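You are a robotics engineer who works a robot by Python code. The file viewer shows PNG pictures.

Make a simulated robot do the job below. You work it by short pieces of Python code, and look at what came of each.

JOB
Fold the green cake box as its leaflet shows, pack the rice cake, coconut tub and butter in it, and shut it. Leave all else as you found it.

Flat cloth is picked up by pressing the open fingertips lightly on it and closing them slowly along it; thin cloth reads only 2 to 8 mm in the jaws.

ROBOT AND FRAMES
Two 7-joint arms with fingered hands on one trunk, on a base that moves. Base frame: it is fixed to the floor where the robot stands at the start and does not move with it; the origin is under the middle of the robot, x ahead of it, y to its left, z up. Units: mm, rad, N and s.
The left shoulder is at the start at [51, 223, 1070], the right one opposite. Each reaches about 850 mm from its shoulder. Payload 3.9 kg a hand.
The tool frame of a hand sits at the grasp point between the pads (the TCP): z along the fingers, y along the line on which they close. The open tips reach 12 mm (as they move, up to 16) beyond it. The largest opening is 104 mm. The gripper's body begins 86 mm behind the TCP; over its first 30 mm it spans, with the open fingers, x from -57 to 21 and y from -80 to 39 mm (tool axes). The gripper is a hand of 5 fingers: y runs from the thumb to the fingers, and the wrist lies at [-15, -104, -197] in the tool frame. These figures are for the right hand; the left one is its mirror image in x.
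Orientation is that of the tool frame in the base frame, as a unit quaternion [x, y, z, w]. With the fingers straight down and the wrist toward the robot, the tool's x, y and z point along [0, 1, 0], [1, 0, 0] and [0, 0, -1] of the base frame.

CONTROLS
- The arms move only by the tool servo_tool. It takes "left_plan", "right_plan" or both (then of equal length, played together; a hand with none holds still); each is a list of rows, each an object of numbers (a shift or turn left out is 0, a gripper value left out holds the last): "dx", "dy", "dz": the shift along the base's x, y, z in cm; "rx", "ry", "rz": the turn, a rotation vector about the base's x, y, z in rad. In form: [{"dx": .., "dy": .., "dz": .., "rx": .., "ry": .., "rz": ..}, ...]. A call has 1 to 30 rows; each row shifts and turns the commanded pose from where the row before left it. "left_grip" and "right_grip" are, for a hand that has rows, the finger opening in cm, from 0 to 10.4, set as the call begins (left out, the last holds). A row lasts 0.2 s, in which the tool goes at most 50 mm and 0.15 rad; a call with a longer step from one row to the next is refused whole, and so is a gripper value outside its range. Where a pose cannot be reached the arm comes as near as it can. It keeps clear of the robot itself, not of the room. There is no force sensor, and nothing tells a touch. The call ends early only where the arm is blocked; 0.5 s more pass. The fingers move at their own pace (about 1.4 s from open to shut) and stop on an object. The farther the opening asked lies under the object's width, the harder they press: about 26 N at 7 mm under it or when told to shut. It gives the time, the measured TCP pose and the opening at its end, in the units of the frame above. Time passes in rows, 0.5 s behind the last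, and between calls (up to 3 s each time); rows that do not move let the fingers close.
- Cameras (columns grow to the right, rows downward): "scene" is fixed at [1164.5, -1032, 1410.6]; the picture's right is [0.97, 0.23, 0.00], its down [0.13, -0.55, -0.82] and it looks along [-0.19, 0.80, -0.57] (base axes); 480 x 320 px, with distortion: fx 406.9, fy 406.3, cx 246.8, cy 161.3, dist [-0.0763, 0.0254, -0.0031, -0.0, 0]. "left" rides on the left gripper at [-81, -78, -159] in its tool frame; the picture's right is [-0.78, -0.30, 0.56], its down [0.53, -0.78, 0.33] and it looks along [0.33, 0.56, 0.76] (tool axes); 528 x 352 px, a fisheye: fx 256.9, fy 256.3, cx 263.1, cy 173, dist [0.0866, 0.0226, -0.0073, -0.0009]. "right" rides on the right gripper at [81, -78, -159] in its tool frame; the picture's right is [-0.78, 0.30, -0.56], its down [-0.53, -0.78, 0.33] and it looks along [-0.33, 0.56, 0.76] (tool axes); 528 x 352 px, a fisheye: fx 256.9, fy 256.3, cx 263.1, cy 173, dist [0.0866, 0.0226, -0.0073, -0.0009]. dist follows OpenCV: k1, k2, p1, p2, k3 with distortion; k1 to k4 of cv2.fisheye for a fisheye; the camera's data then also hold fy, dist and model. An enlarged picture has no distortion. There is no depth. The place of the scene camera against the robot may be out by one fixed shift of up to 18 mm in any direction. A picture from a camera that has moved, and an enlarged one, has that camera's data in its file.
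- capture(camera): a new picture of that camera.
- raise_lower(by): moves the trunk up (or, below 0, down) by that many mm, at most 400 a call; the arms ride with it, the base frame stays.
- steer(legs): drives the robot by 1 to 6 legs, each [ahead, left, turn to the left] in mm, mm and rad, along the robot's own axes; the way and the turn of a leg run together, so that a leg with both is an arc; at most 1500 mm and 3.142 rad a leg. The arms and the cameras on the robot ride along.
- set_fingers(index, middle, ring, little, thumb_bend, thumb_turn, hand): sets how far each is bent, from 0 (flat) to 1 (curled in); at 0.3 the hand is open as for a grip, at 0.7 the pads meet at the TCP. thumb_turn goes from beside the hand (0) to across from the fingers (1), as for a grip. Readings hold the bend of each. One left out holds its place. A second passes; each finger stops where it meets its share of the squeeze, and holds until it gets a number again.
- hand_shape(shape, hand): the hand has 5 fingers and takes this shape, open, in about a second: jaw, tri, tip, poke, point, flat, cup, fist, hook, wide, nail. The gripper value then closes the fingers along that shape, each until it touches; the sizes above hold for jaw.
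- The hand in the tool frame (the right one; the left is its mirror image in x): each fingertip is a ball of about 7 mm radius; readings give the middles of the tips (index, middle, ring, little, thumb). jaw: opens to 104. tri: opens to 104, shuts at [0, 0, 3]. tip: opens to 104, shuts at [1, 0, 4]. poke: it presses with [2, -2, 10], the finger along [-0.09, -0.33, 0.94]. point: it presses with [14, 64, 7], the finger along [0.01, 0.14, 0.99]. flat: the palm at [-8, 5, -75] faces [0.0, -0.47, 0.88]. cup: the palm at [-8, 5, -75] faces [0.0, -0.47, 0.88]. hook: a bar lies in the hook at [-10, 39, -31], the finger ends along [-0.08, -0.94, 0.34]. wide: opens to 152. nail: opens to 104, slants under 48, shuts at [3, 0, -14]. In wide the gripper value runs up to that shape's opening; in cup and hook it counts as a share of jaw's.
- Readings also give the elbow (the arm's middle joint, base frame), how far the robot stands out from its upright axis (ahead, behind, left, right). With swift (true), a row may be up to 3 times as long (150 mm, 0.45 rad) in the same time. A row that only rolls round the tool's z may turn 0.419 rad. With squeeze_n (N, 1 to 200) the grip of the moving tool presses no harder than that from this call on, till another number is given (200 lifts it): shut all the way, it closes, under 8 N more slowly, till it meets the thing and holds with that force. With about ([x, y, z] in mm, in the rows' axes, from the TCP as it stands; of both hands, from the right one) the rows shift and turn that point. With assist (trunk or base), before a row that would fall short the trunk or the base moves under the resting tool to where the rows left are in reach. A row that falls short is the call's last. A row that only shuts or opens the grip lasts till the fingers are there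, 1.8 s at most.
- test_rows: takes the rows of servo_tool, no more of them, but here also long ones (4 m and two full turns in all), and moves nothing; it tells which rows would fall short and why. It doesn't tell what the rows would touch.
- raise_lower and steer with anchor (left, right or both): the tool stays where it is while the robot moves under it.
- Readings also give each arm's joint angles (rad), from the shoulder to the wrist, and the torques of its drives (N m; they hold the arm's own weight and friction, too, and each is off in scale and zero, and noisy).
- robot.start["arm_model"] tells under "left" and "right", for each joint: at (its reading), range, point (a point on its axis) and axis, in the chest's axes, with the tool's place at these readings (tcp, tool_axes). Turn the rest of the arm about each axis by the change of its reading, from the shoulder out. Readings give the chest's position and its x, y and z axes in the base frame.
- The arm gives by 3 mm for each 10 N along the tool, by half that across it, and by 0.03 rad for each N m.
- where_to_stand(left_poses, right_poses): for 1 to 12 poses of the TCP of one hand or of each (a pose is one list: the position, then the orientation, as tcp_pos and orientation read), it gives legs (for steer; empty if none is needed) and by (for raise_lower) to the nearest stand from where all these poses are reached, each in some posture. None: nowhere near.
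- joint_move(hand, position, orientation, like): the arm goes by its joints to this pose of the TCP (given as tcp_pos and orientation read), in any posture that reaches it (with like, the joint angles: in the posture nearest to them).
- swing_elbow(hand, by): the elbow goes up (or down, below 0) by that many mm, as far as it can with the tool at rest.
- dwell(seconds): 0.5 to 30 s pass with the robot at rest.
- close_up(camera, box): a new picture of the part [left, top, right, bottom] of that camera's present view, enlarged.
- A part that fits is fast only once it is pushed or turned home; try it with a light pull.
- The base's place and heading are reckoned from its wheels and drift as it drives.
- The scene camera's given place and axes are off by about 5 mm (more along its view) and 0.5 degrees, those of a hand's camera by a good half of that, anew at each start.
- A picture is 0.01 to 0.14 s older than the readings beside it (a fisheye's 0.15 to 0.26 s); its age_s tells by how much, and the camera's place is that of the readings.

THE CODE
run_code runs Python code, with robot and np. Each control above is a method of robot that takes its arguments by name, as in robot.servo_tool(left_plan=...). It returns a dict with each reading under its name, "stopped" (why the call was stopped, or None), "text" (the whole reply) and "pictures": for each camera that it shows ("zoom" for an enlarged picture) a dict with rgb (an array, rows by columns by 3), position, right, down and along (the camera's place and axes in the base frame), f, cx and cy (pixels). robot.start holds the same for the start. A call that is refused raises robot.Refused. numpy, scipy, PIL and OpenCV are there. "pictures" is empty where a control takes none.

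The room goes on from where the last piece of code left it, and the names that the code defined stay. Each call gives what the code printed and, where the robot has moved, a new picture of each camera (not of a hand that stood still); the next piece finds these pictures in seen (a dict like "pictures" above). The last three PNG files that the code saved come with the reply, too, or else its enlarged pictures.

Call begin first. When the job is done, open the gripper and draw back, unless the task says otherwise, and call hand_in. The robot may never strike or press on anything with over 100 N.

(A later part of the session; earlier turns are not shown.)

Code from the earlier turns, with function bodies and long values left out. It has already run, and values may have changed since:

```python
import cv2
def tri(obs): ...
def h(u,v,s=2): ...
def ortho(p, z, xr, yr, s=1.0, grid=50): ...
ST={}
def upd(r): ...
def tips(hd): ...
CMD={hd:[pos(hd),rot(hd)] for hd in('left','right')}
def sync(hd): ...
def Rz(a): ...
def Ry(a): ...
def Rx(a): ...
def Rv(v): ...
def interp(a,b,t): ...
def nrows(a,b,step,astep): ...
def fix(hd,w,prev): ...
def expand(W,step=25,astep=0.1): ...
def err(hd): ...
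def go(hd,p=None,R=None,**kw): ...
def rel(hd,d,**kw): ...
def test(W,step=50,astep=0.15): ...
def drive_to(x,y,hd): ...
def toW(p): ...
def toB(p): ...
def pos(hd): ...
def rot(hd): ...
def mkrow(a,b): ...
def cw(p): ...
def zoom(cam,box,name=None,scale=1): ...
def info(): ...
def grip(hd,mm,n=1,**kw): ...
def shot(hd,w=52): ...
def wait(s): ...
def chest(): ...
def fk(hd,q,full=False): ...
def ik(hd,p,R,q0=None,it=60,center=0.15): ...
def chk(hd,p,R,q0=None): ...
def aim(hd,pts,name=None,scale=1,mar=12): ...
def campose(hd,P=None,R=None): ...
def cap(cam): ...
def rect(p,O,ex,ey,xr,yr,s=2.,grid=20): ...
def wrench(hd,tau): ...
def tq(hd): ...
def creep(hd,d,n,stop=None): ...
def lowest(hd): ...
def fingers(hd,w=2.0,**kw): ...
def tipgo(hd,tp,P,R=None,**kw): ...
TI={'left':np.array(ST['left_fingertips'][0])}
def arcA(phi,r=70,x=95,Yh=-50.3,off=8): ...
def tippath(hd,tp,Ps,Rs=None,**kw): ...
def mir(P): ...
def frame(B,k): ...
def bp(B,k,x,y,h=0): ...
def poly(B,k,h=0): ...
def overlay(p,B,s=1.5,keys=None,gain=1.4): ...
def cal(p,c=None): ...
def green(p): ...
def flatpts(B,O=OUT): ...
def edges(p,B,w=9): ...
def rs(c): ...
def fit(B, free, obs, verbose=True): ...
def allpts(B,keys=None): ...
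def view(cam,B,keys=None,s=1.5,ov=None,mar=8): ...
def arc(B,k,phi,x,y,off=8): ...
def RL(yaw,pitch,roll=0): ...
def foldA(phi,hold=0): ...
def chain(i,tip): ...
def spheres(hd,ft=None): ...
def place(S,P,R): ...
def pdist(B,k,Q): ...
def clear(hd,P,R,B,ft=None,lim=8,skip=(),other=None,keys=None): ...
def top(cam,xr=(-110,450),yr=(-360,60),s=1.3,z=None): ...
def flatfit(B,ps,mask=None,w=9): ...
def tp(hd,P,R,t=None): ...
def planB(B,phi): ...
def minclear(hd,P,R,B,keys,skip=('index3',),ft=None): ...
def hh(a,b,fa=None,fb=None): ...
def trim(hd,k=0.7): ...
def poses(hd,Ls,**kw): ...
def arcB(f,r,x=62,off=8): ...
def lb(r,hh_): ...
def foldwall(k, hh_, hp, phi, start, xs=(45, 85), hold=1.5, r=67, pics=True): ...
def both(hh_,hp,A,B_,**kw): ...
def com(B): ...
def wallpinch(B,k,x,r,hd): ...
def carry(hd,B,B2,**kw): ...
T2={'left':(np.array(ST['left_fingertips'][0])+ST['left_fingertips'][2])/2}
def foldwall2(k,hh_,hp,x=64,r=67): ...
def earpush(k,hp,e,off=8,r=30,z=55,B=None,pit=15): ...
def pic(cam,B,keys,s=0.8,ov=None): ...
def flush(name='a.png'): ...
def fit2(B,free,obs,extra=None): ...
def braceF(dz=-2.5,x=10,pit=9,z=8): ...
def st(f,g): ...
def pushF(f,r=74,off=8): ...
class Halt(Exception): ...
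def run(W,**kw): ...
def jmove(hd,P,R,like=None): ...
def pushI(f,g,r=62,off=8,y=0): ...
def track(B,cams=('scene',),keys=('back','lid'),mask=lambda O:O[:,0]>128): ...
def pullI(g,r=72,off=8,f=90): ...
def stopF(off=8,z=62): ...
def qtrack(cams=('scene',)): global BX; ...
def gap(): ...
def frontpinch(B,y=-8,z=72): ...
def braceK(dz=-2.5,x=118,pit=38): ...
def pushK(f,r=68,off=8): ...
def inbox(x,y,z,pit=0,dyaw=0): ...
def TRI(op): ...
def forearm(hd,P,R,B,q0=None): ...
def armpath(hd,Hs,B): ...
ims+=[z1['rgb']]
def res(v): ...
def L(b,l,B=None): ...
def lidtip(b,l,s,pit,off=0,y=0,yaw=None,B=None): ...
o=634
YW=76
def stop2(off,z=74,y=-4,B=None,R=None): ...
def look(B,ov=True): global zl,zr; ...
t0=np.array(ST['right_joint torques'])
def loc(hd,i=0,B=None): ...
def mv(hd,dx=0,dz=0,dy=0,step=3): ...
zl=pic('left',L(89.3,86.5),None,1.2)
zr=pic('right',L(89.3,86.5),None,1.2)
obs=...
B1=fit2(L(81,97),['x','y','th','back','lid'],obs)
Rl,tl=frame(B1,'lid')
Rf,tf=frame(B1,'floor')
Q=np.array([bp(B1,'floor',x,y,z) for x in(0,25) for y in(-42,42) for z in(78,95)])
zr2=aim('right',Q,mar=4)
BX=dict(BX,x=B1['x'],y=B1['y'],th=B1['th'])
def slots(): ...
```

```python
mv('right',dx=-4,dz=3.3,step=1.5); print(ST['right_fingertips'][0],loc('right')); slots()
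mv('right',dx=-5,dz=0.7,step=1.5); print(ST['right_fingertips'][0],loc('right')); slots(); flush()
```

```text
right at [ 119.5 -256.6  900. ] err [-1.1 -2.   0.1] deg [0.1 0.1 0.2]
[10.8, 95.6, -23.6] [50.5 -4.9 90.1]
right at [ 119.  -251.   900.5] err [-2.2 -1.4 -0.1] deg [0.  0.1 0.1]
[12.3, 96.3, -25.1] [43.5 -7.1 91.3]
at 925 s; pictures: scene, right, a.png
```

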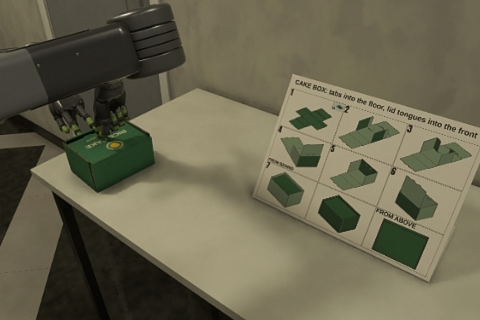

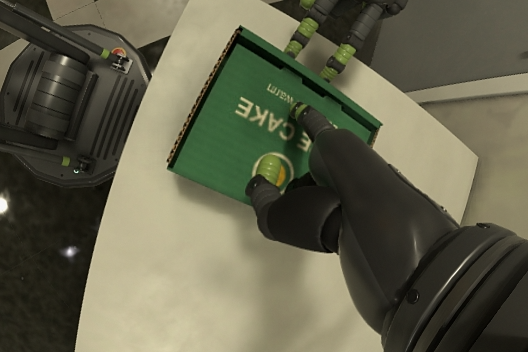

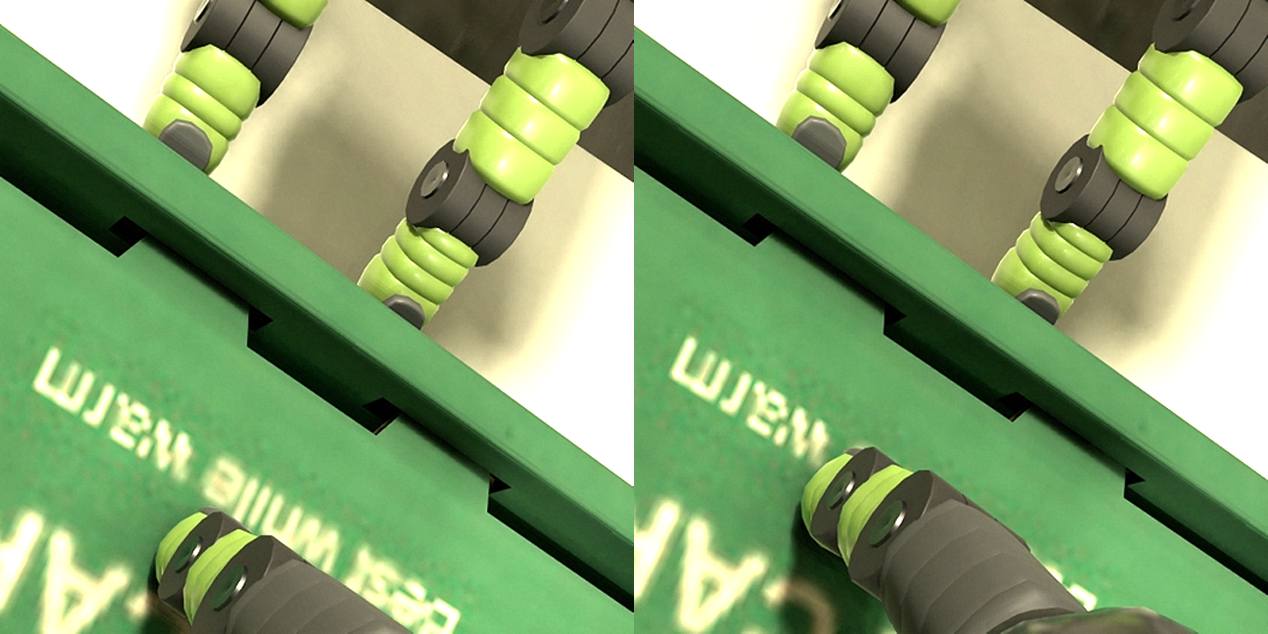

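```python
mv('right',dx=-3,dz=4,step=1.5); print(ST['right_fingertips'][0],loc('right'))
mv('right',dx=-1,dz=12,step=4); print(ST['right_fingertips'][0],loc('right')); slots()
wait(3); slots(); flush()
```

```text
right at [ 121.3 -247.9  905.6] err [-0.2 -1.2  1. ] deg [-0.   0.   0.2]
[12.1, 96.1, -25.7] [40.  -5.1 97. ]
right at [ 119.7 -247.5  916.5] err [-1.8 -1.8 -0.1] deg [-0.   0.   0.2]
[12.1, 96.1, -25.7] [ 39.8  -6.7 107.9]
at 930 s; pictures: scene, right, a.png
```

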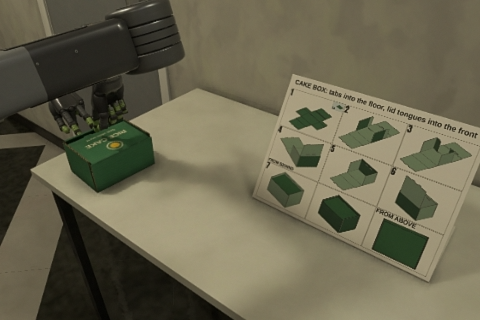

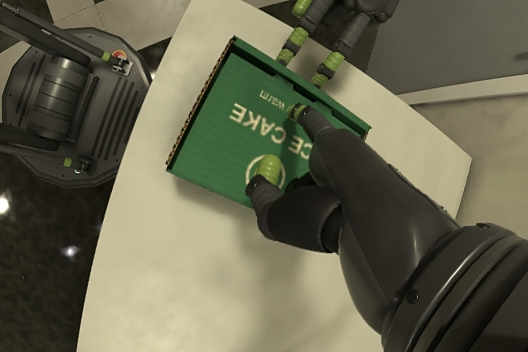

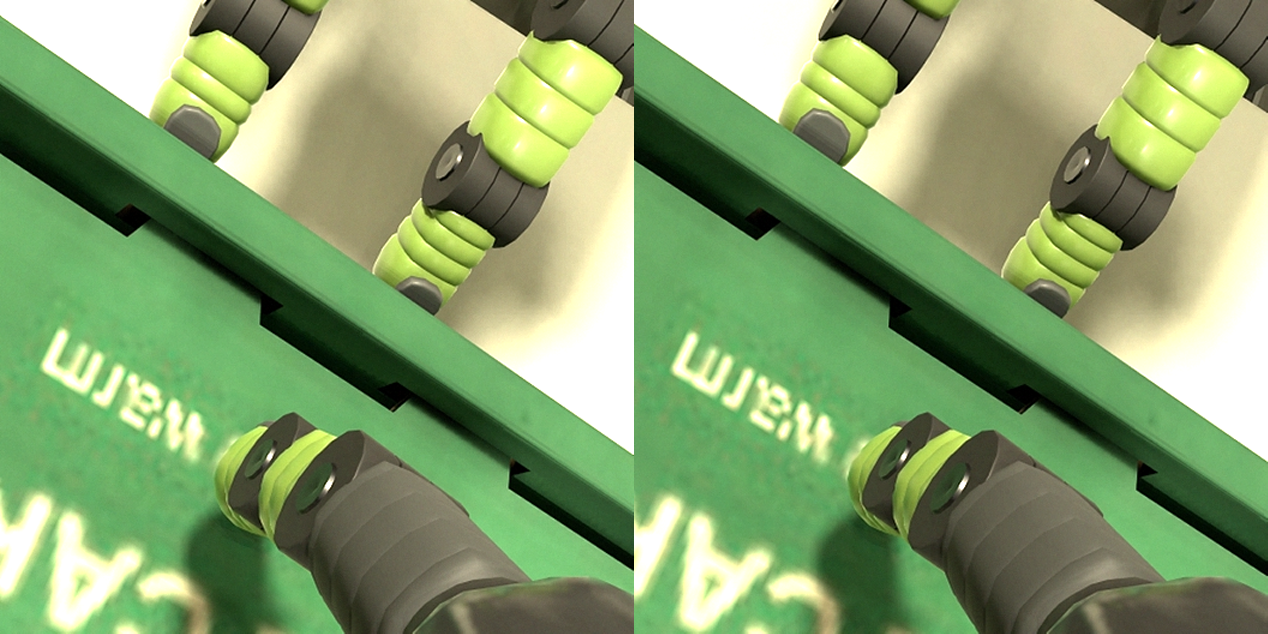

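```python
TI['right']=np.array([12.1,96.1,-25.5])
def backtip(off,z=76,y=-4,pit=15): return tp('right',bp(BX,'floor',128+6+off,y,z),RL(YW+4,pit))
mv('right',dz=15,step=10)
H=backtip(20)
poses('right',[backtip(25,z=120,pit=20),H],step=20); trim('right')
B0=L(89.5,90)
zl=pic('left',B0,None,1.2); zr=pic('right',B0,None,1.2); flush()
print(loc('left',0),loc('left',2),loc('right'))
```

```text
right at [ 121.  -246.6  932.5] err [-0.6 -0.9  0.9] deg [-0.   0.   0.2]
right at [ 115.8 -365.3  860.8] err [-1.6 -0.1  1.8] deg [-0.   0.   0.2]
[-12.3 -30.   76.1] [-13.1  15.2  74.7] [154.2  -5.9  77.9]
at 934 s; pictures: scene, right, a.png
```

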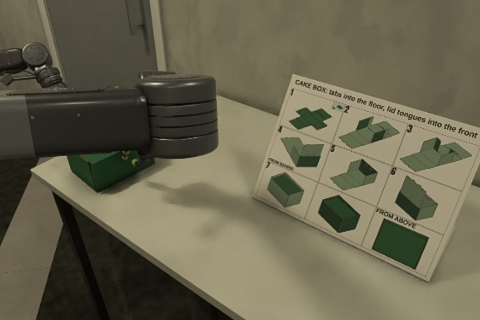

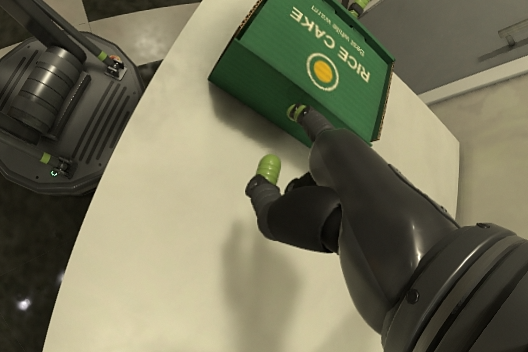

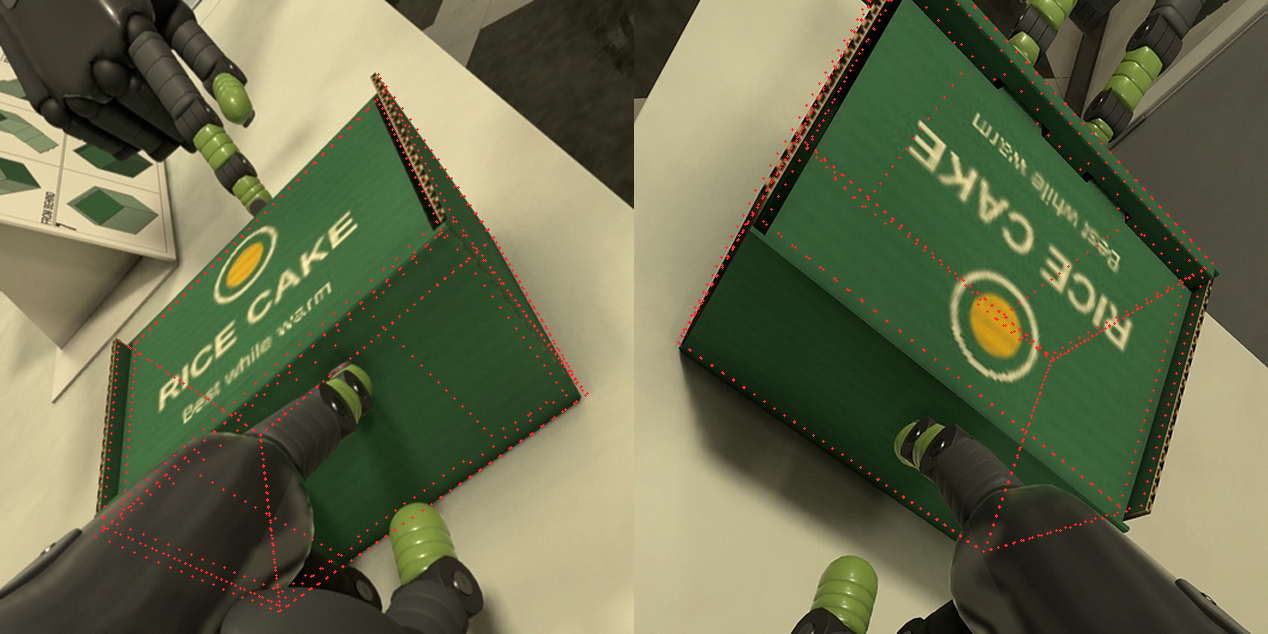

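```python
mv('left',dx=6,step=3)
poses('right',[backtip(5)],step=5)
t0=np.array(ST['right_joint torques'])
def slots2():
    Q=np.array([bp(BX,'floor',x,y,z) for x in(0,18) for y in(-42,42) for z in(80,95)])
    z=aim('right',Q,mar=3); ims.append(np.clip(z['rgb']*2.3,0,255).astype(np.uint8)); return z
slots2()
for k in range(2):
    mv('right',dx=-5.5,step=2); print(ST['right_fingertips'][0],loc('right'),ST['left_fingertips'][0],ST['left_fingertips'][2],wrench('right',np.array(ST['right_joint torques'])-t0)); slots2()
flush()
```

```text
left at [132.6  -8.7 824.7] err [ 0.5  1.  -0.9] deg [-0.  -0.1  0. ]
right at [ 118.7 -353.2  859.5] err [-0.1 -2.9  0.5] deg [0.2 0.1 0.3]
right at [ 118.2 -347.2  859.4] err [-1.2 -2.3  0.4] deg [0.2 0.  0.2]
[12.6, 93.7, -20.4] [139.5  -6.1  72.3] [-10.6, 95.0, -23.1] [33.2, 97.3, -22.5] [-1.3 -4.1  1.9]
right at [ 119.5 -341.8  858.4] err [-0.4 -2.4 -0.6] deg [ 0.3 -0.1  0.3]
[11.6, 88.8, -15.3] [140.1  -4.9  67.9] [-11.0, 96.8, -24.4] [32.8, 98.3, -24.5] [-1.4 -3.5  2.6]
at 938 s; pictures: scene, right, left, a.png
```

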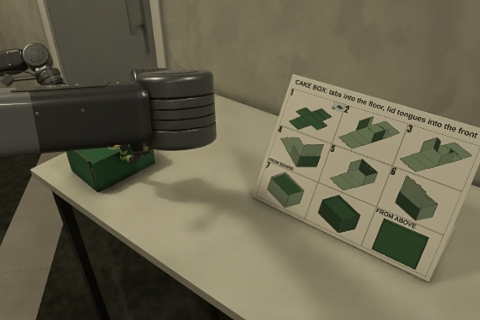

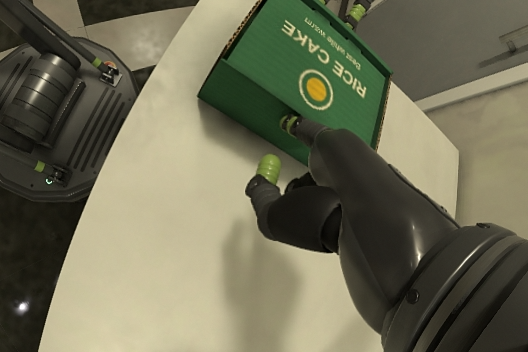

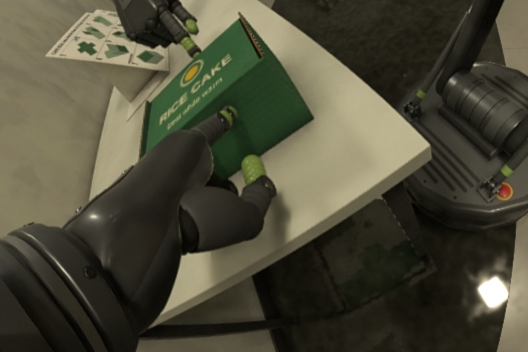

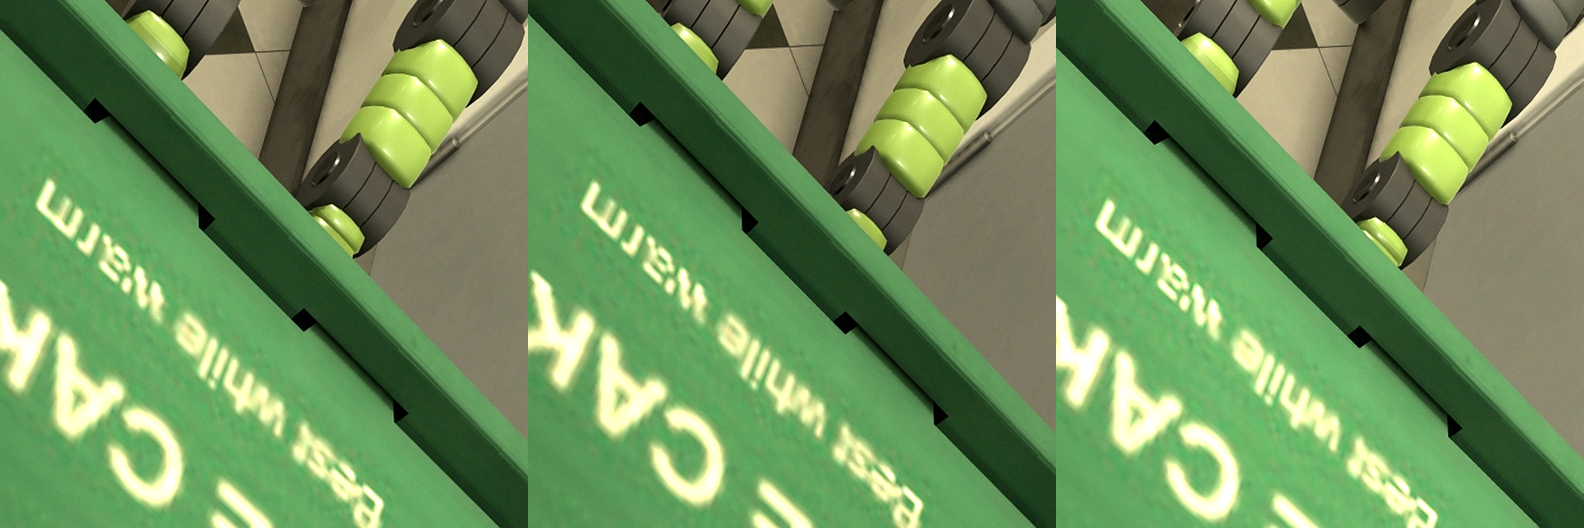

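```python
mv('right',dx=14,step=3); mv('right',dx=20,step=10)
mv('left',dx=-25,step=8)
Rf,tf=frame(BX,'floor')
both('left','right',[(CMD['left'][0]+Rf@np.array([-10,0,90.]),RL(BX['th'],10))],[(CMD['right'][0]+Rf@np.array([-10,0,110.]),RL(YW+4,25))],step=20)
zl=pic('left',B0,None,1.2,ov=['floor']); zr=pic('right',B0,None,1.2,ov=['floor']); flush()
info()
```

```text
right at [ 117.8 -354.1  859.6] err [-0.8 -0.8  0.6] deg [0.1 0.1 0.2]
right at [ 116.9 -375.2  858.2] err [ 0.2 -2.  -0.8] deg [0.1 0.2 0.2]
left at [134.2  16.2 825.9] err [-0.4  0.9  0.3] deg [-0.  -0.1  0. ]
left at [134.8  25.8 915.8] err [-0.7  0.6  0.2] deg [ 0.1  0.2 -0.1]
right at [ 118.1 -364.9  969.4] err [ 0.4 -1.7  0.4] deg [ 0.  -0.2  0.1]
robot [-298.8 -202.7    0. ] 0.4 chest [-319.1 -199.5 1182.4] [-295.0, 96.0]
left [134.8  25.8 915.8] elbow [ -85.1  263.6 1073.7] q [1.033, 0.869, -0.93, 1.703, 1.623, -1.522, -0.956] fingers [0.0, 1.0, 0.0, 1.0, 0.98, 0.87]
right [ 118.1 -364.9  969.4] elbow [ -30.  -636.6 1228.6] q [1.81, 0.757, -1.803, 1.855, 1.756, -1.243, -0.339] fingers [0.0, 1.0, 1.0, 1.0, 0.97, 0.87]
at 944 s; pictures: scene, right, left, a.png
```

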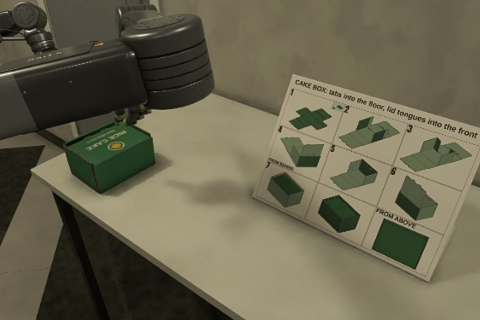

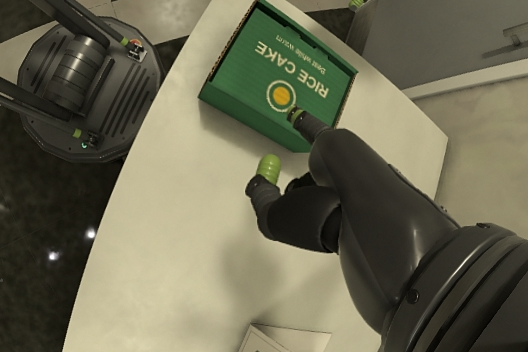

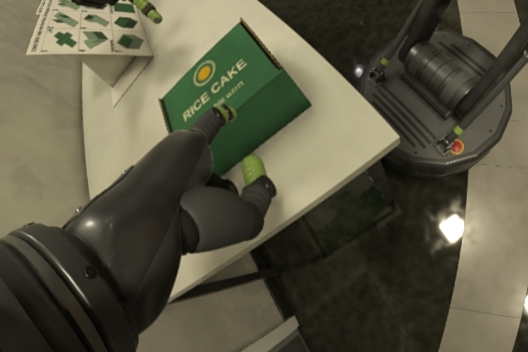

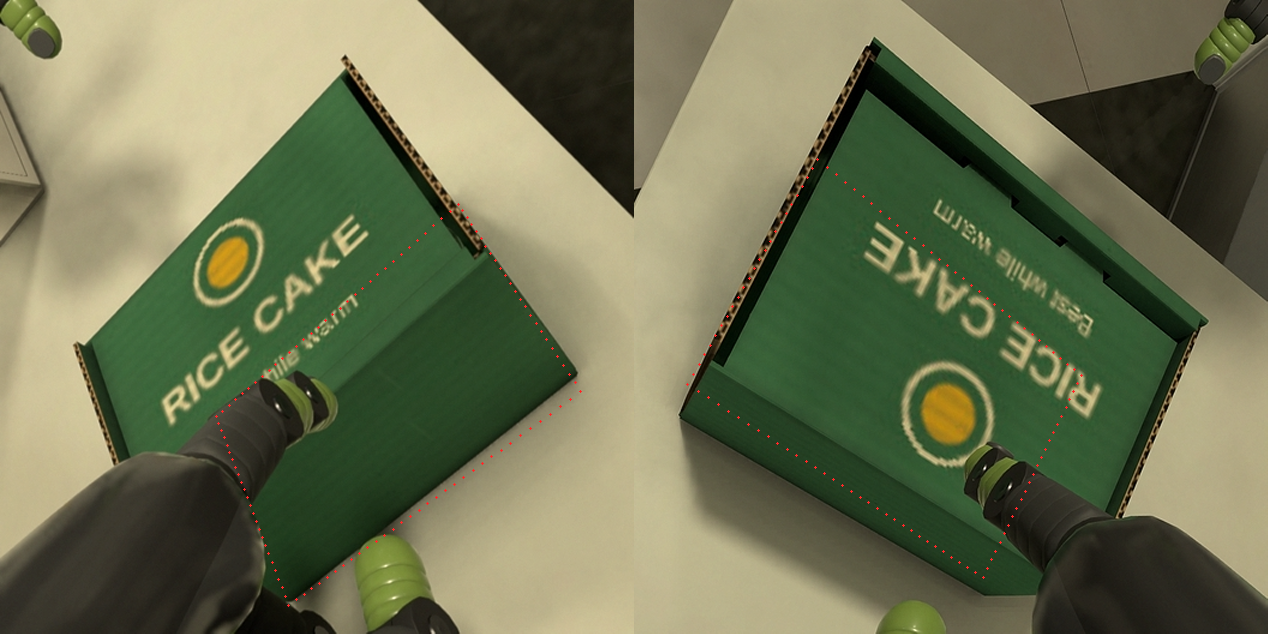

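```python
obs=[(zl,1.2,'front',0,-86.7,577,375,-1),(zl,1.2,'front',0,86.7,288,600,-1),(zl,1.2,'B',127,-176.3,345,57),(zl,1.2,'front',-92,-86.7,488,251,-1),(zl,1.2,'A',127,176.3,77,344),(zl,1.2,'lid',211,-81,341,73,-1),
(zr,1.2,'floor',127,-85.5,680-o,415),(zr,1.2,'lid',331,-81,866-o,90,-1),(zr,1.2,'lid',331,81,1177-o,342,-1),(zr,1.2,'front',-92,-86.7,875-o,38,-1),(zr,1.2,'front',-92,86.7,1207-o,322,-1),(zr,1.2,'back',211,-85,709-o,363,-1),(zr,1.2,'B',127,-176.3,716-o,337)]
B1=fit2(L(89.5,90),['x','y','th','back','lid','front','A','B'],obs); BX=B1
z1=slots2(); wait(30); z2=slots2(); flush()
```

```text
{'x': 138.5, 'y': -121.2, 'th': -93.4, 'A': 89.7, 'eA': 95.1, 'B': 89.0, 'eB': 99.8, 'front': 90.3, 'strip': 90.0, 'inner': 90.0, 'back': 87.0, 'lid': 93.0} res [0.7 0.9 0.2 1.3 1.1 0.9 1.7 0.6 0.6 0.2 0.1 0.3 0.9]
at 974 s; pictures: scene, a.png
```

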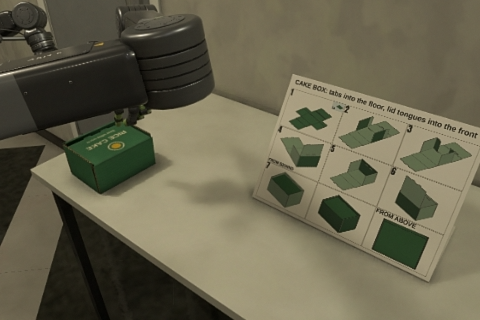

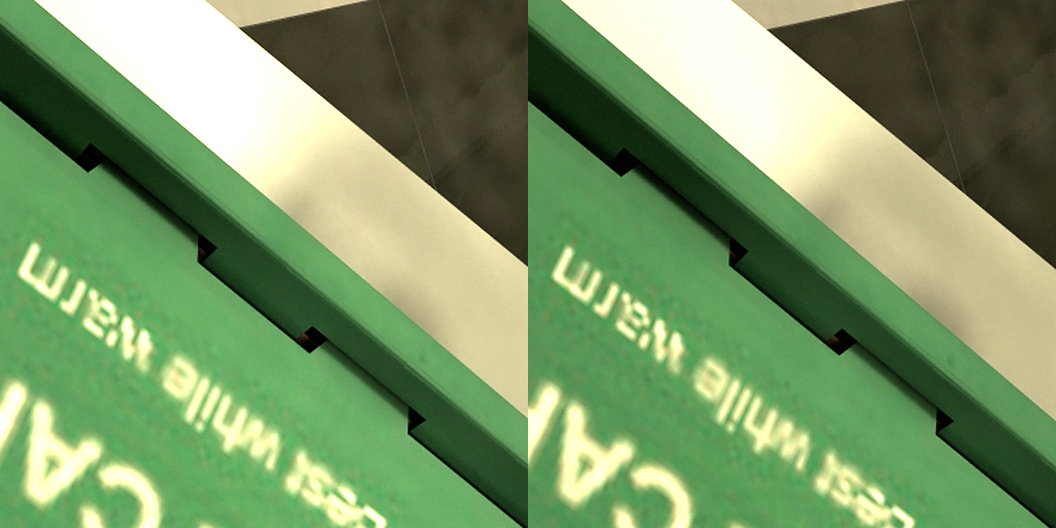

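```python
C=[bp(BX,'floor',127,-86,0),bp(BX,'floor',132,-86,95),bp(BX,'floor',105,-86,95)]
za=aim('right',np.array(C),mar=8); zb=aim('left',np.array([bp(BX,'floor',135,-86,70),bp(BX,'floor',127,-86,95),bp(BX,'floor',110,-70,95)]),mar=8); zc=aim('scene',np.array(C),mar=6)
for z in(za,zb,zc): ims.append(np.clip(z['rgb']*1.8,0,255).astype(np.uint8))
flush()
```

```text
at 974 s; pictures: a.png
```

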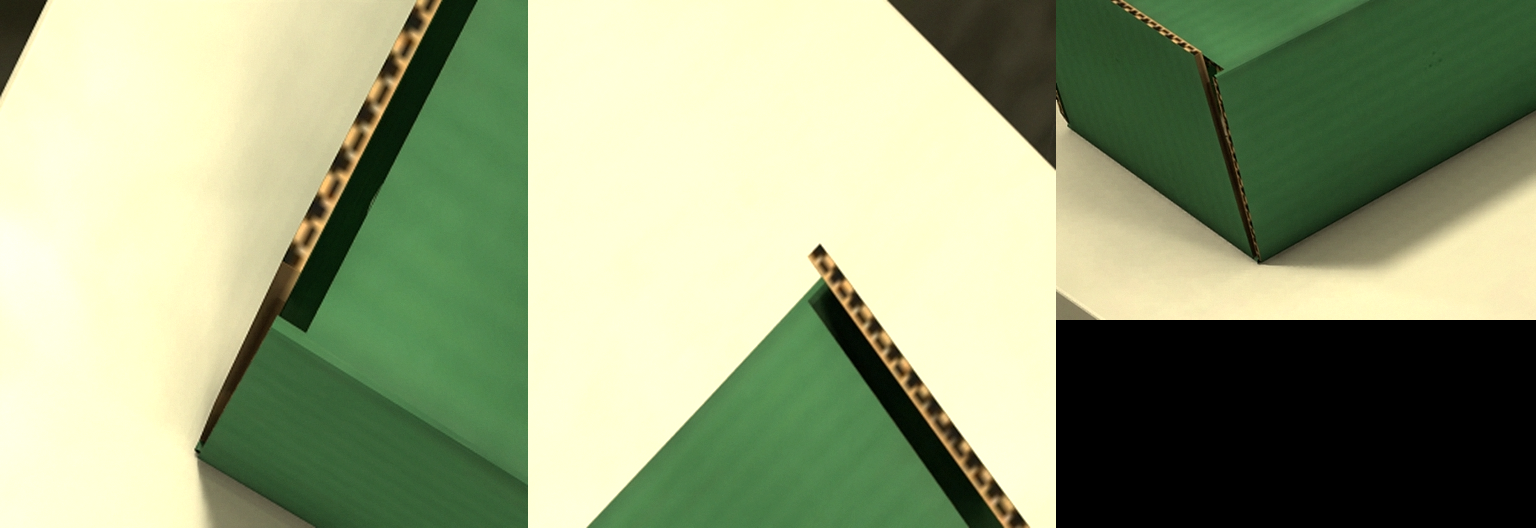

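```python
upd(robot.servo_tool(left_plan=[{'dx':0}],right_plan=[{'dx':0}],squeeze_n=200))
print(ST['left_fingertips'],ST['right_fingertips'])
TI['right']=np.array(ST['right_fingertips'][0]); T2['left']=(np.array(ST['left_fingertips'][0])+ST['left_fingertips'][2])/2
def backtip(off,z=77,y=-2,pit=-18): return tp('right',bp(BX,'back',127+z,y,-7-off),RL(BX['th']+180-3,pit))
def stop3(off,z=78,y=-2,pit=-14): return tp('left',bp(BX,'front',-z,y,-7-off),RL(BX['th'],pit),T2['left'])
print(clear('right',*backtip(0),BX,skip=('index3',),lim=25),clear('left',*stop3(0),BX,skip=('index3','ring3'),lim=25))
chk('right',*backtip(0)); chk('left',*stop3(0))
```

```text
[[-12.1, 96.1, -24.3], [10.4, -6.7, -56.3], [32.8, 98.3, -24.5], [38.1, -9.7, -67.4], [-18.3, 30.6, -27.8]] [[12.0, 97.0, -24.6], [-8.5, -6.9, -56.3], [-25.4, -9.4, -63.0], [-37.1, -9.9, -66.4], [18.2, 29.5, -27.2]]
['back-index2 17', 'lid-index2 17'] ['front-ring2 16', 'strip-ring2 17', 'inner-ring2 22', 'lid-ring2 21']
right [ 130.8 -344.3  806. ] e 0.0 margin 0.91 q [0.53, 0.75, -0.67, 1.59, 1.73, -1.1, -1.19] elbow [-146.1 -634.3  970.9]
left [131.8 -25.6 813.6] e 0.0 margin 0.73 q [0.66, 0.75, -0.74, 1.49, 1.78, -1.28, -1.31] elbow [-124.1  238.9  988. ]
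at 974 s; pictures: scene
```

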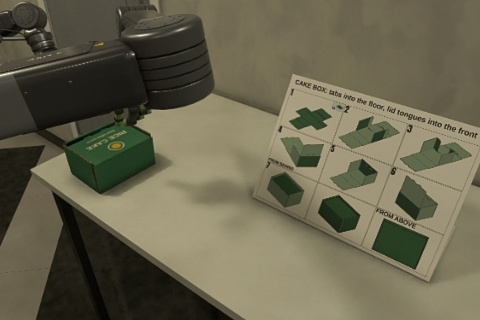

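```python
H=backtip(40); 
both('left','right',[stop3(30,z=110,pit=-5),stop3(12)],[backtip(45,z=115,pit=0),backtip(14)],step=20)
trim('left'); trim('right')
both('left','right',[stop3(3)],[backtip(3)],step=4)
t0=np.array(ST['right_joint torques']); t1=np.array(ST['left_joint torques'])
def rep():
    print('R',loc('right'),ST['right_fingertips'][0],wrench('right',np.array(ST['right_joint torques'])-t0),'L',loc('left',0),loc('left',2),wrench('left',np.array(ST['left_joint torques'])-t1))
def corner():
    C=[bp(BX,'floor',127,-86,55),bp(BX,'floor',135,-86,95),bp(BX,'floor',110,-86,95)]
    z=aim('left',np.array(C),mar=6); ims.append(np.clip(z['rgb']*1.8,0,255).astype(np.uint8))
rep(); slots2()
Rf,tf=frame(BX,'floor'); ex=Rf[:,0]
for k in range(2):
    both('left','right',[(CMD['left'][0]+ex*2.5,CMD['left'][1])],[(CMD['right'][0]-ex*2.5,CMD['right'][1])],step=1.3); rep(); slots2()
flush()
```

```text
left at [132.5 -13.1 815.3] err [0.  0.5 1.6] deg [-0.2  0.1 -0.1]
right at [ 130.1 -359.6  804.1] err [ 0.2 -1.3 -1.1] deg [ 0.3 -0.1  0.3]
left at [133.  -21.3 812.2] err [ 1.   1.3 -1.5] deg [-0.2  0.1 -0.1]
right at [ 130.  -347.9  805.9] err [-0.7 -0.6  0.1] deg [ 0.2 -0.   0.1]
R [141.9  -2.8  76.7] [12.0, 97.0, -24.6] [0. 0. 0.] L [-12.2 -23.6  76.6] [-11.3  20.6  76.3] [0. 0. 0.]
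left at [132.1 -23.7 813.3] err [ 0.3  1.4 -0.4] deg [-0.2  0.1 -0. ]
right at [ 131.6 -346.9  805.3] err [ 0.8 -2.1 -0.5] deg [0.5 0.  0.2]
R [142.5  -0.8  76.1] [11.4, 95.5, -24.5] [-1.1 -3.5  1.6] L [ -9.7 -24.2  77.7] [-10.7  21.2  70.5] [-0.3  2.1  1.7]
left at [134.1 -23.9 813.3] err [ 2.4  3.7 -0.4] deg [-0.4 -0.2  0.9]
right at [ 129.6 -345.7  804.8] err [-1.4 -3.4 -1. ] deg [ 0.4 -0.2  0. ]
R [141.   -4.2  73.5] [12.8, 95.1, -22.7] [-1.7 -6.5  0.6] L [ -9.2 -19.3  77.1] [-6.9 24.2 81. ] [ 4.2  5.1 -2.2]
at 980 s; pictures: scene, right, left, a.png
```

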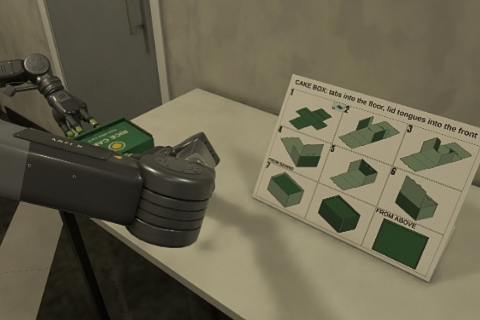

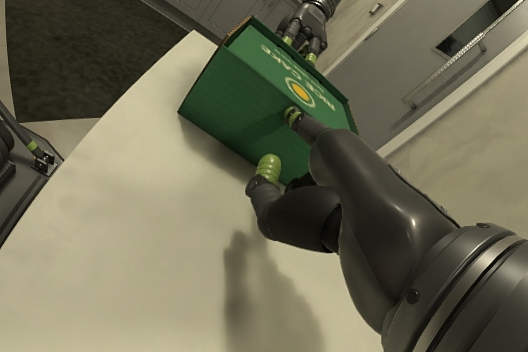

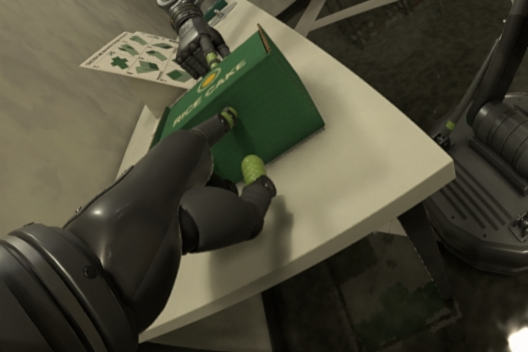

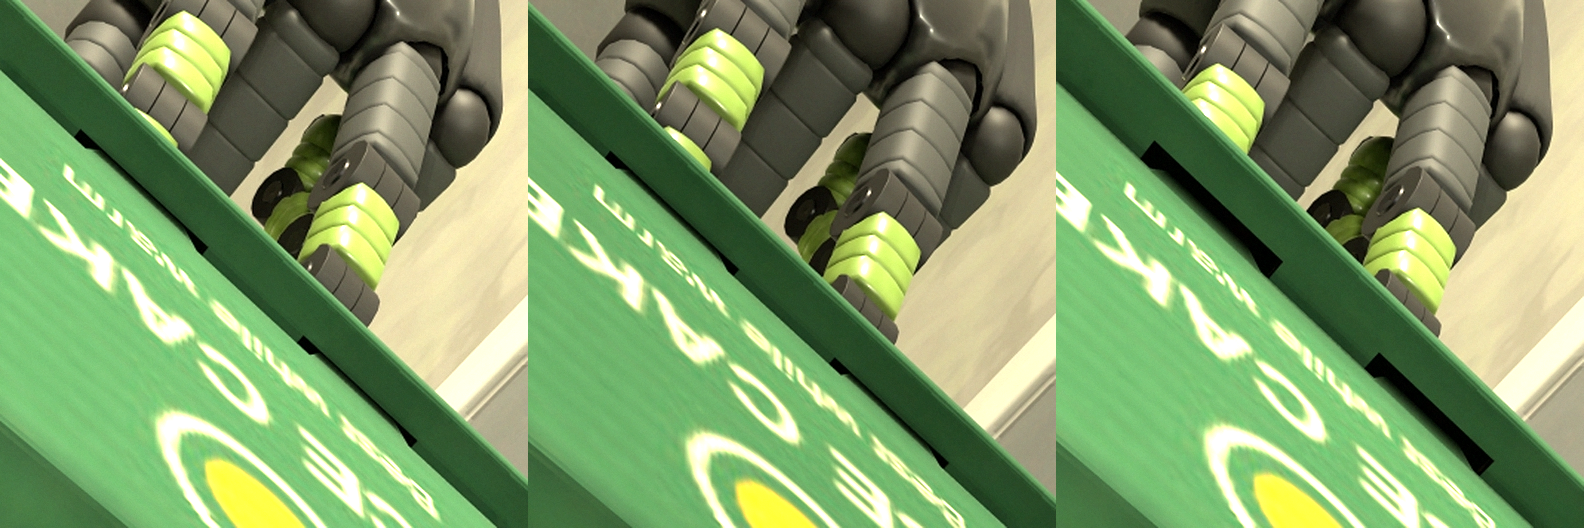

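```python
zl=pic('left',BX,None,1.2); zr=pic('right',BX,None,1.2); flush('a.png')
Q=np.array([bp(BX,'floor',x,y,z) for x in(0,12) for y in(8,42) for z in(80,92)])
z=aim('right',Q,mar=3); ims.append(np.clip(z['rgb']*3.0,0,255).astype(np.uint8))
Q=np.array([bp(BX,'floor',x,y,z) for x in(0,12) for y in(-8,-42) for z in(80,92)])
z=aim('right',Q,mar=3); ims.append(np.clip(z['rgb']*3.0,0,255).astype(np.uint8))
Q=np.array([bp(BX,'floor',x,y,z) for x in(0,12) for y in(-50,50) for z in(80,92)])
z=aim('scene',Q,mar=3); ims.append(np.clip(z['rgb']*2.5,0,255).astype(np.uint8)); flush('b.png')
```

```text
at 980 s; pictures: a.png, b.png
```

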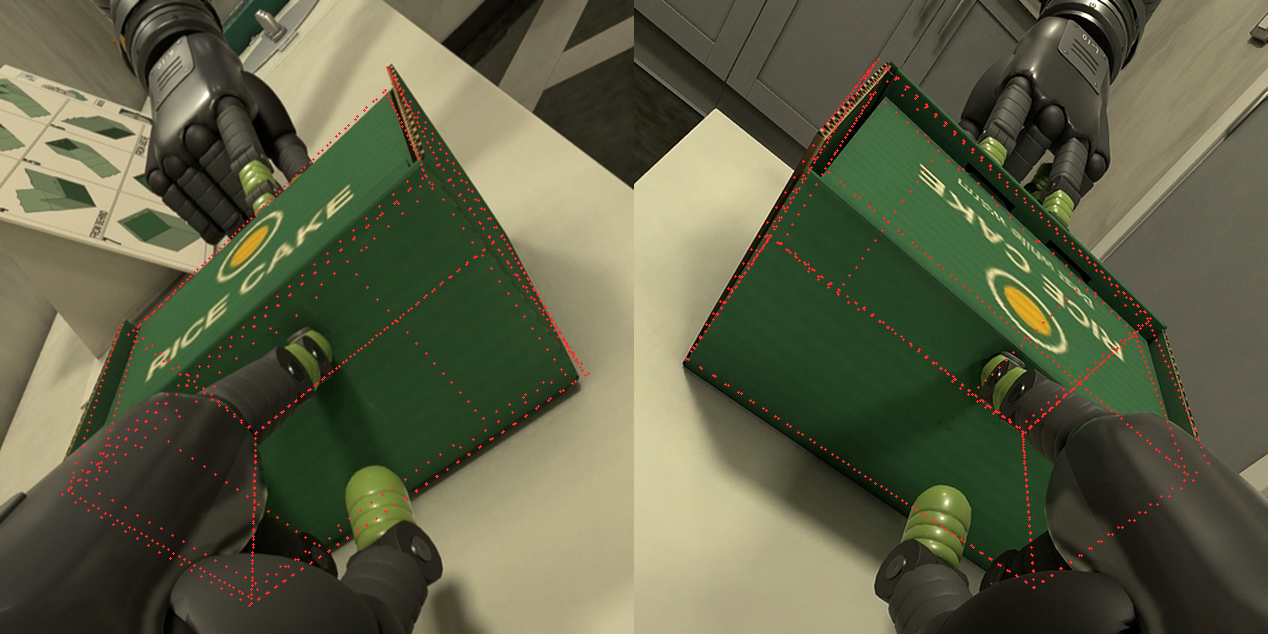

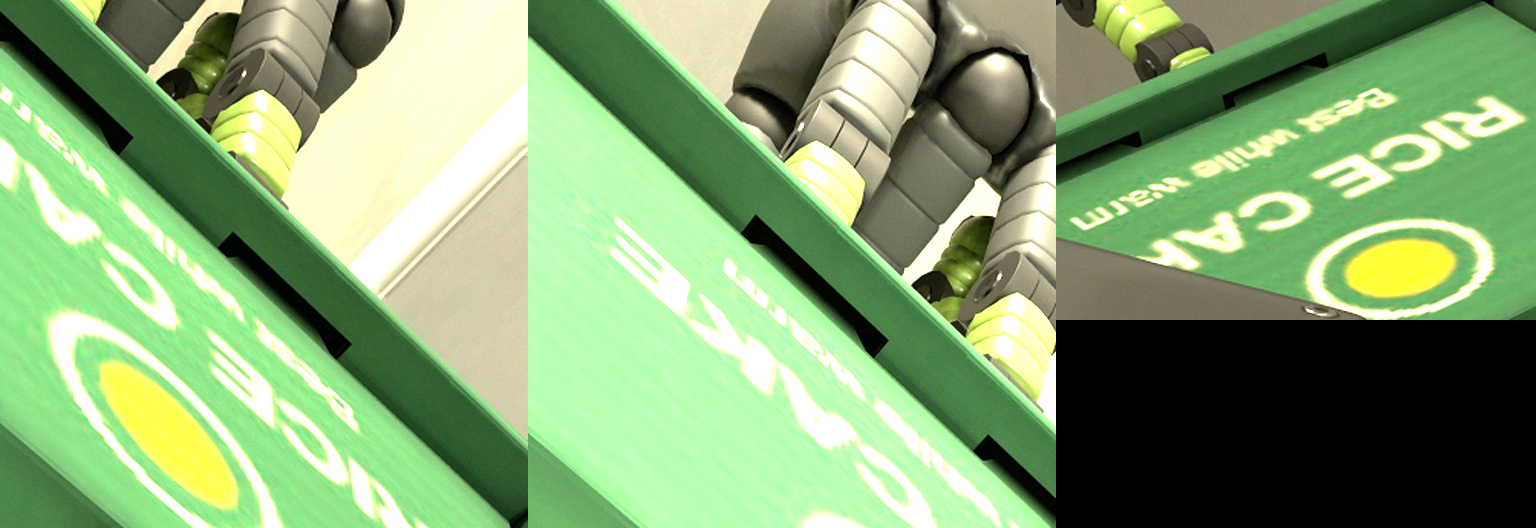

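```python
slots2()
both('left','right',[(CMD['left'][0]-ex*7,CMD['left'][1])],[(CMD['right'][0]+ex*7,CMD['right'][1])],step=1.2); rep(); slots2()
both('left','right',[(CMD['left'][0]-ex*20,CMD['left'][1])],[(CMD['right'][0]+ex*20,CMD['right'][1])],step=7); wait(2); slots2(); flush('a.png')
```

```text
left at [131.6 -20.6 813.1] err [-0.5  0.  -0.6] deg [-0.  -0.2  0. ]
right at [ 130.3 -349.4  805.7] err [-0.2 -0.1 -0.1] deg [-0.2  0.1 -0.1]
R [141.7  -1.8  80.5] [12.0, 99.6, -28.4] [ 0.8  1.7 -0.8] L [-12.8 -24.5  79.1] [-12.7  20.1  76.3] [-0.8 -0.   0.2]
left at [132.    0.2 813.3] err [-1.3  0.9 -0.4] deg [-0.  -0.2  0. ]
right at [ 127.7 -369.6  805. ] err [-1.6 -0.3 -0.8] deg [-0.1  0.  -0.1]
at 985 s; pictures: scene, right, left, a.png
```

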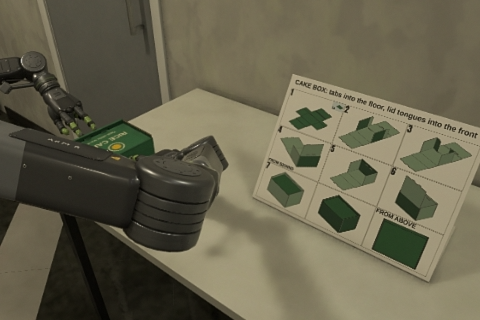

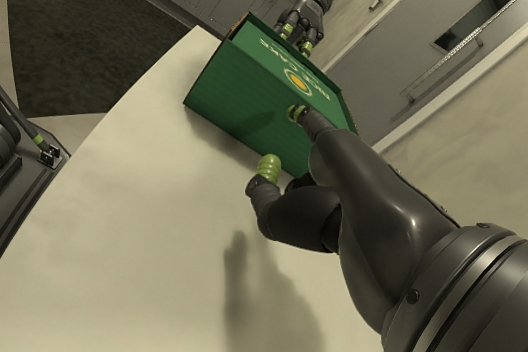

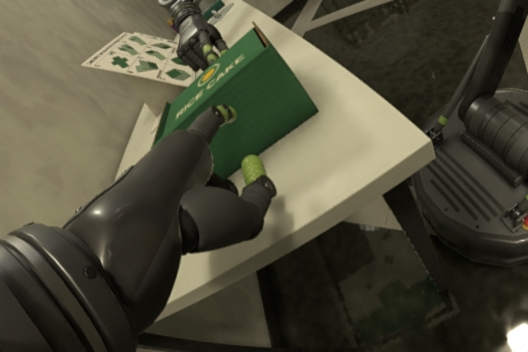

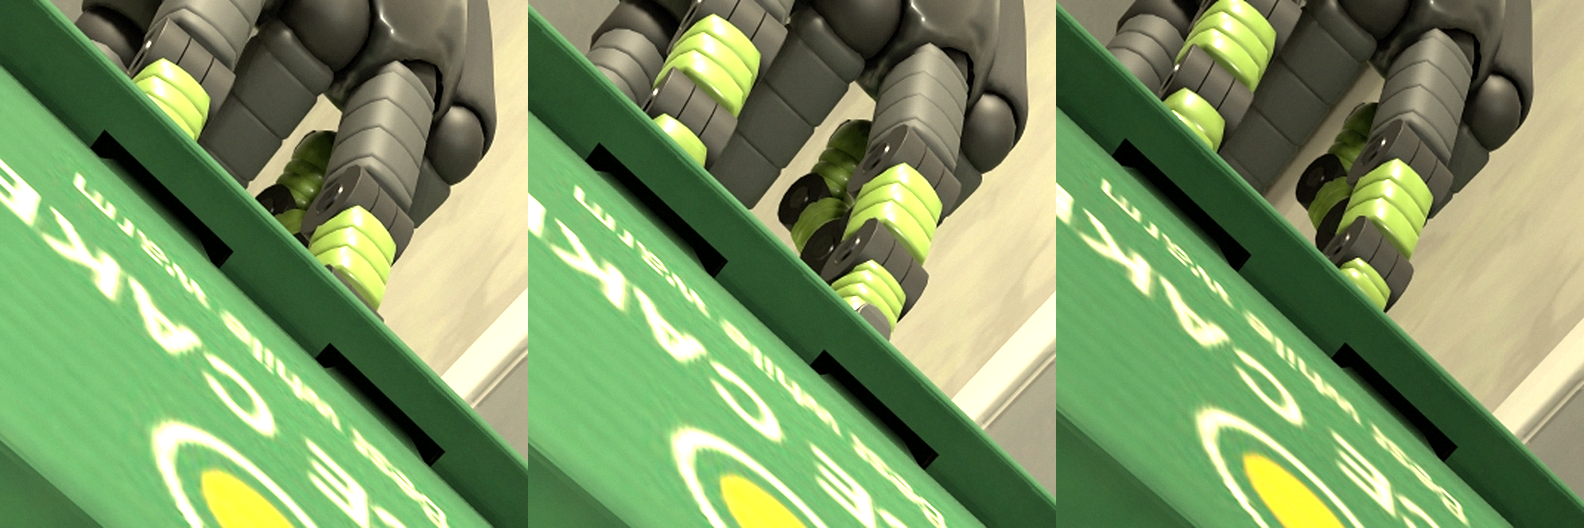

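```python
both('left','right',[stop3(45,z=130,pit=0),stop3(45,z=175,pit=10)],[backtip(50,z=130,pit=0),tp('right',bp(BX,'floor',150,-5,185),RL(80,25))],step=20)
z1=slots2(); wait(20); z2=slots2(); flush('b.png')
zl=pic('left',BX,None,1.2,ov=['floor']); zr=pic('right',BX,None,1.2,ov=['floor']); flush('a.png')
```

```text
left at [134.1  30.5 950.1] err [-1.   0.2 -0.8] deg [ 0.2 -0.1  0.2]
right at [ 120.5 -369.8  985.5] err [ 1.1 -0.2 -1. ] deg [-0.3 -0.  -0. ]
at 1008 s; pictures: scene, right, left, b.png, a.png
```

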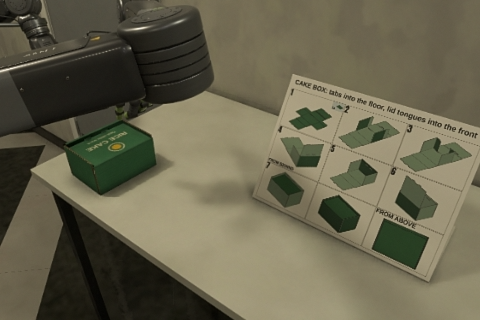

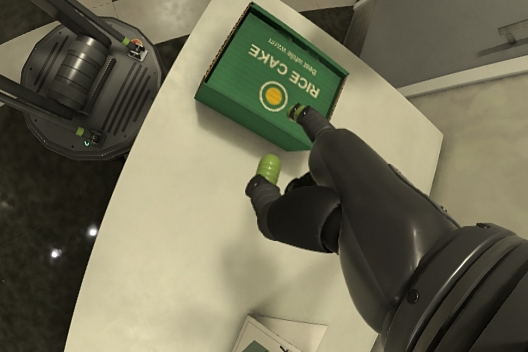

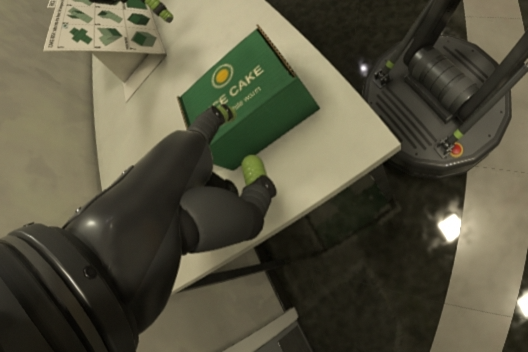

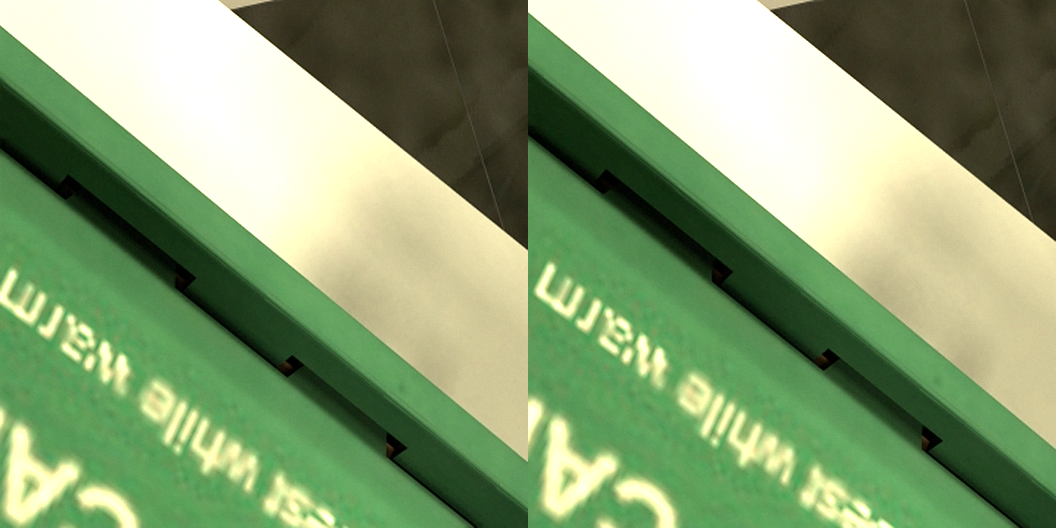

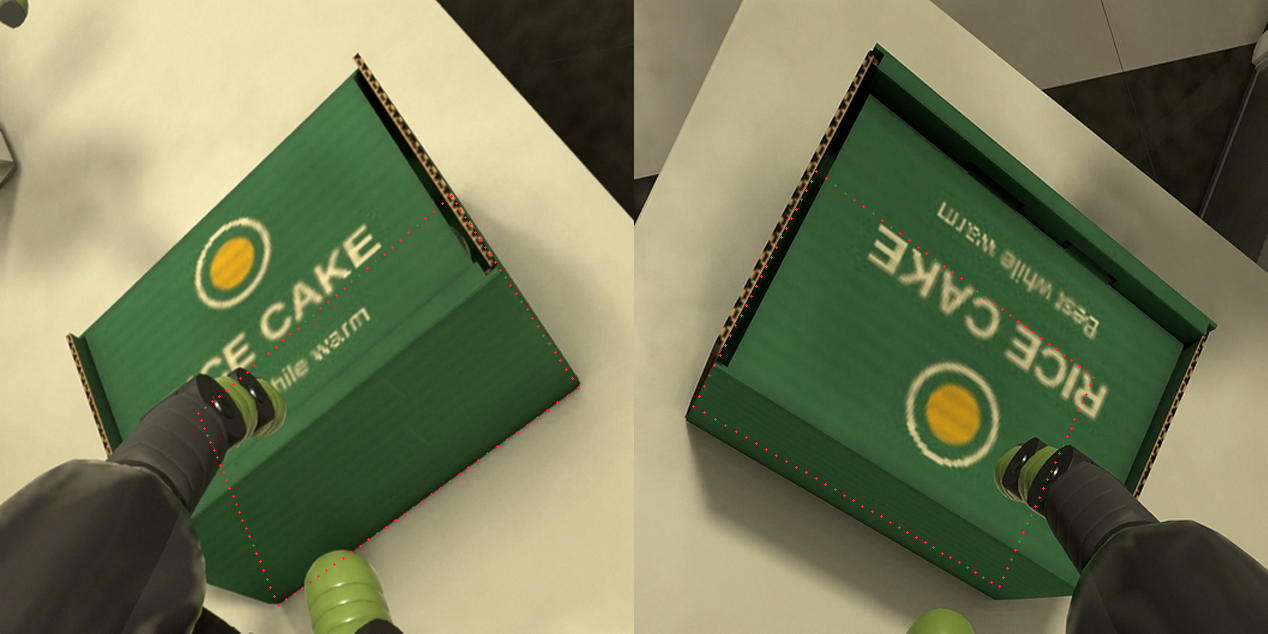

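```python
both('left','right',[(np.array([99,118,1000.]),RL(-60,-3))],[(np.array([60,-480,1040.]),RL(55,5))],step=25)
upd(robot.hand_shape(shape='jaw',hand='left')); upd(robot.hand_shape(shape='jaw',hand='right')); wait(2)
upd(robot.servo_tool(left_plan=[{'dx':0}]*8,right_plan=[{'dx':0}]*8,left_grip=10.4,right_grip=10.4))
wait(3); info(); print(ST['left_finger_gap'],ST['right_finger_gap'])
zs=pic('scene',BX,None,1.4,ov=['floor']); 
a=robot.capture(camera='scene')['pictures']['scene']['rgb']; ims.append(np.vstack([robot.start['pictures']['scene']['rgb'],a])); flush()
```

```text
left at [ 98.6 118.3 999.2] err [-0.4  0.3 -0.8] deg [ 0.1 -0.1  0. ]
right at [  60.2 -479.7 1038.8] err [ 0.2  0.3 -1.2] deg [-0.1 -0.1  0.1]
robot [-298.8 -202.7    0. ] 0.4 chest [-320.1 -200.4 1178.4] [-293.0, 99.0]
left [ 98.5 118.2 999.2] elbow [-219.9  345.9 1140.6] q [0.855, 1.396, -0.691, 1.934, 1.897, -1.154, -0.625] jaw [0.31, 0.3, 0.3, 0.3, 0.3, 0.97]
right [  59.9 -479.9 1038.8] elbow [-215.4 -743.1 1196.3] q [1.915, 1.426, -1.667, 2.145, 1.852, -1.18, -0.244] jaw [0.3, 0.3, 0.3, 0.31, 0.33, 0.97]
102.9 103.7
at 1019 s; pictures: scene, right, left, a.png
```

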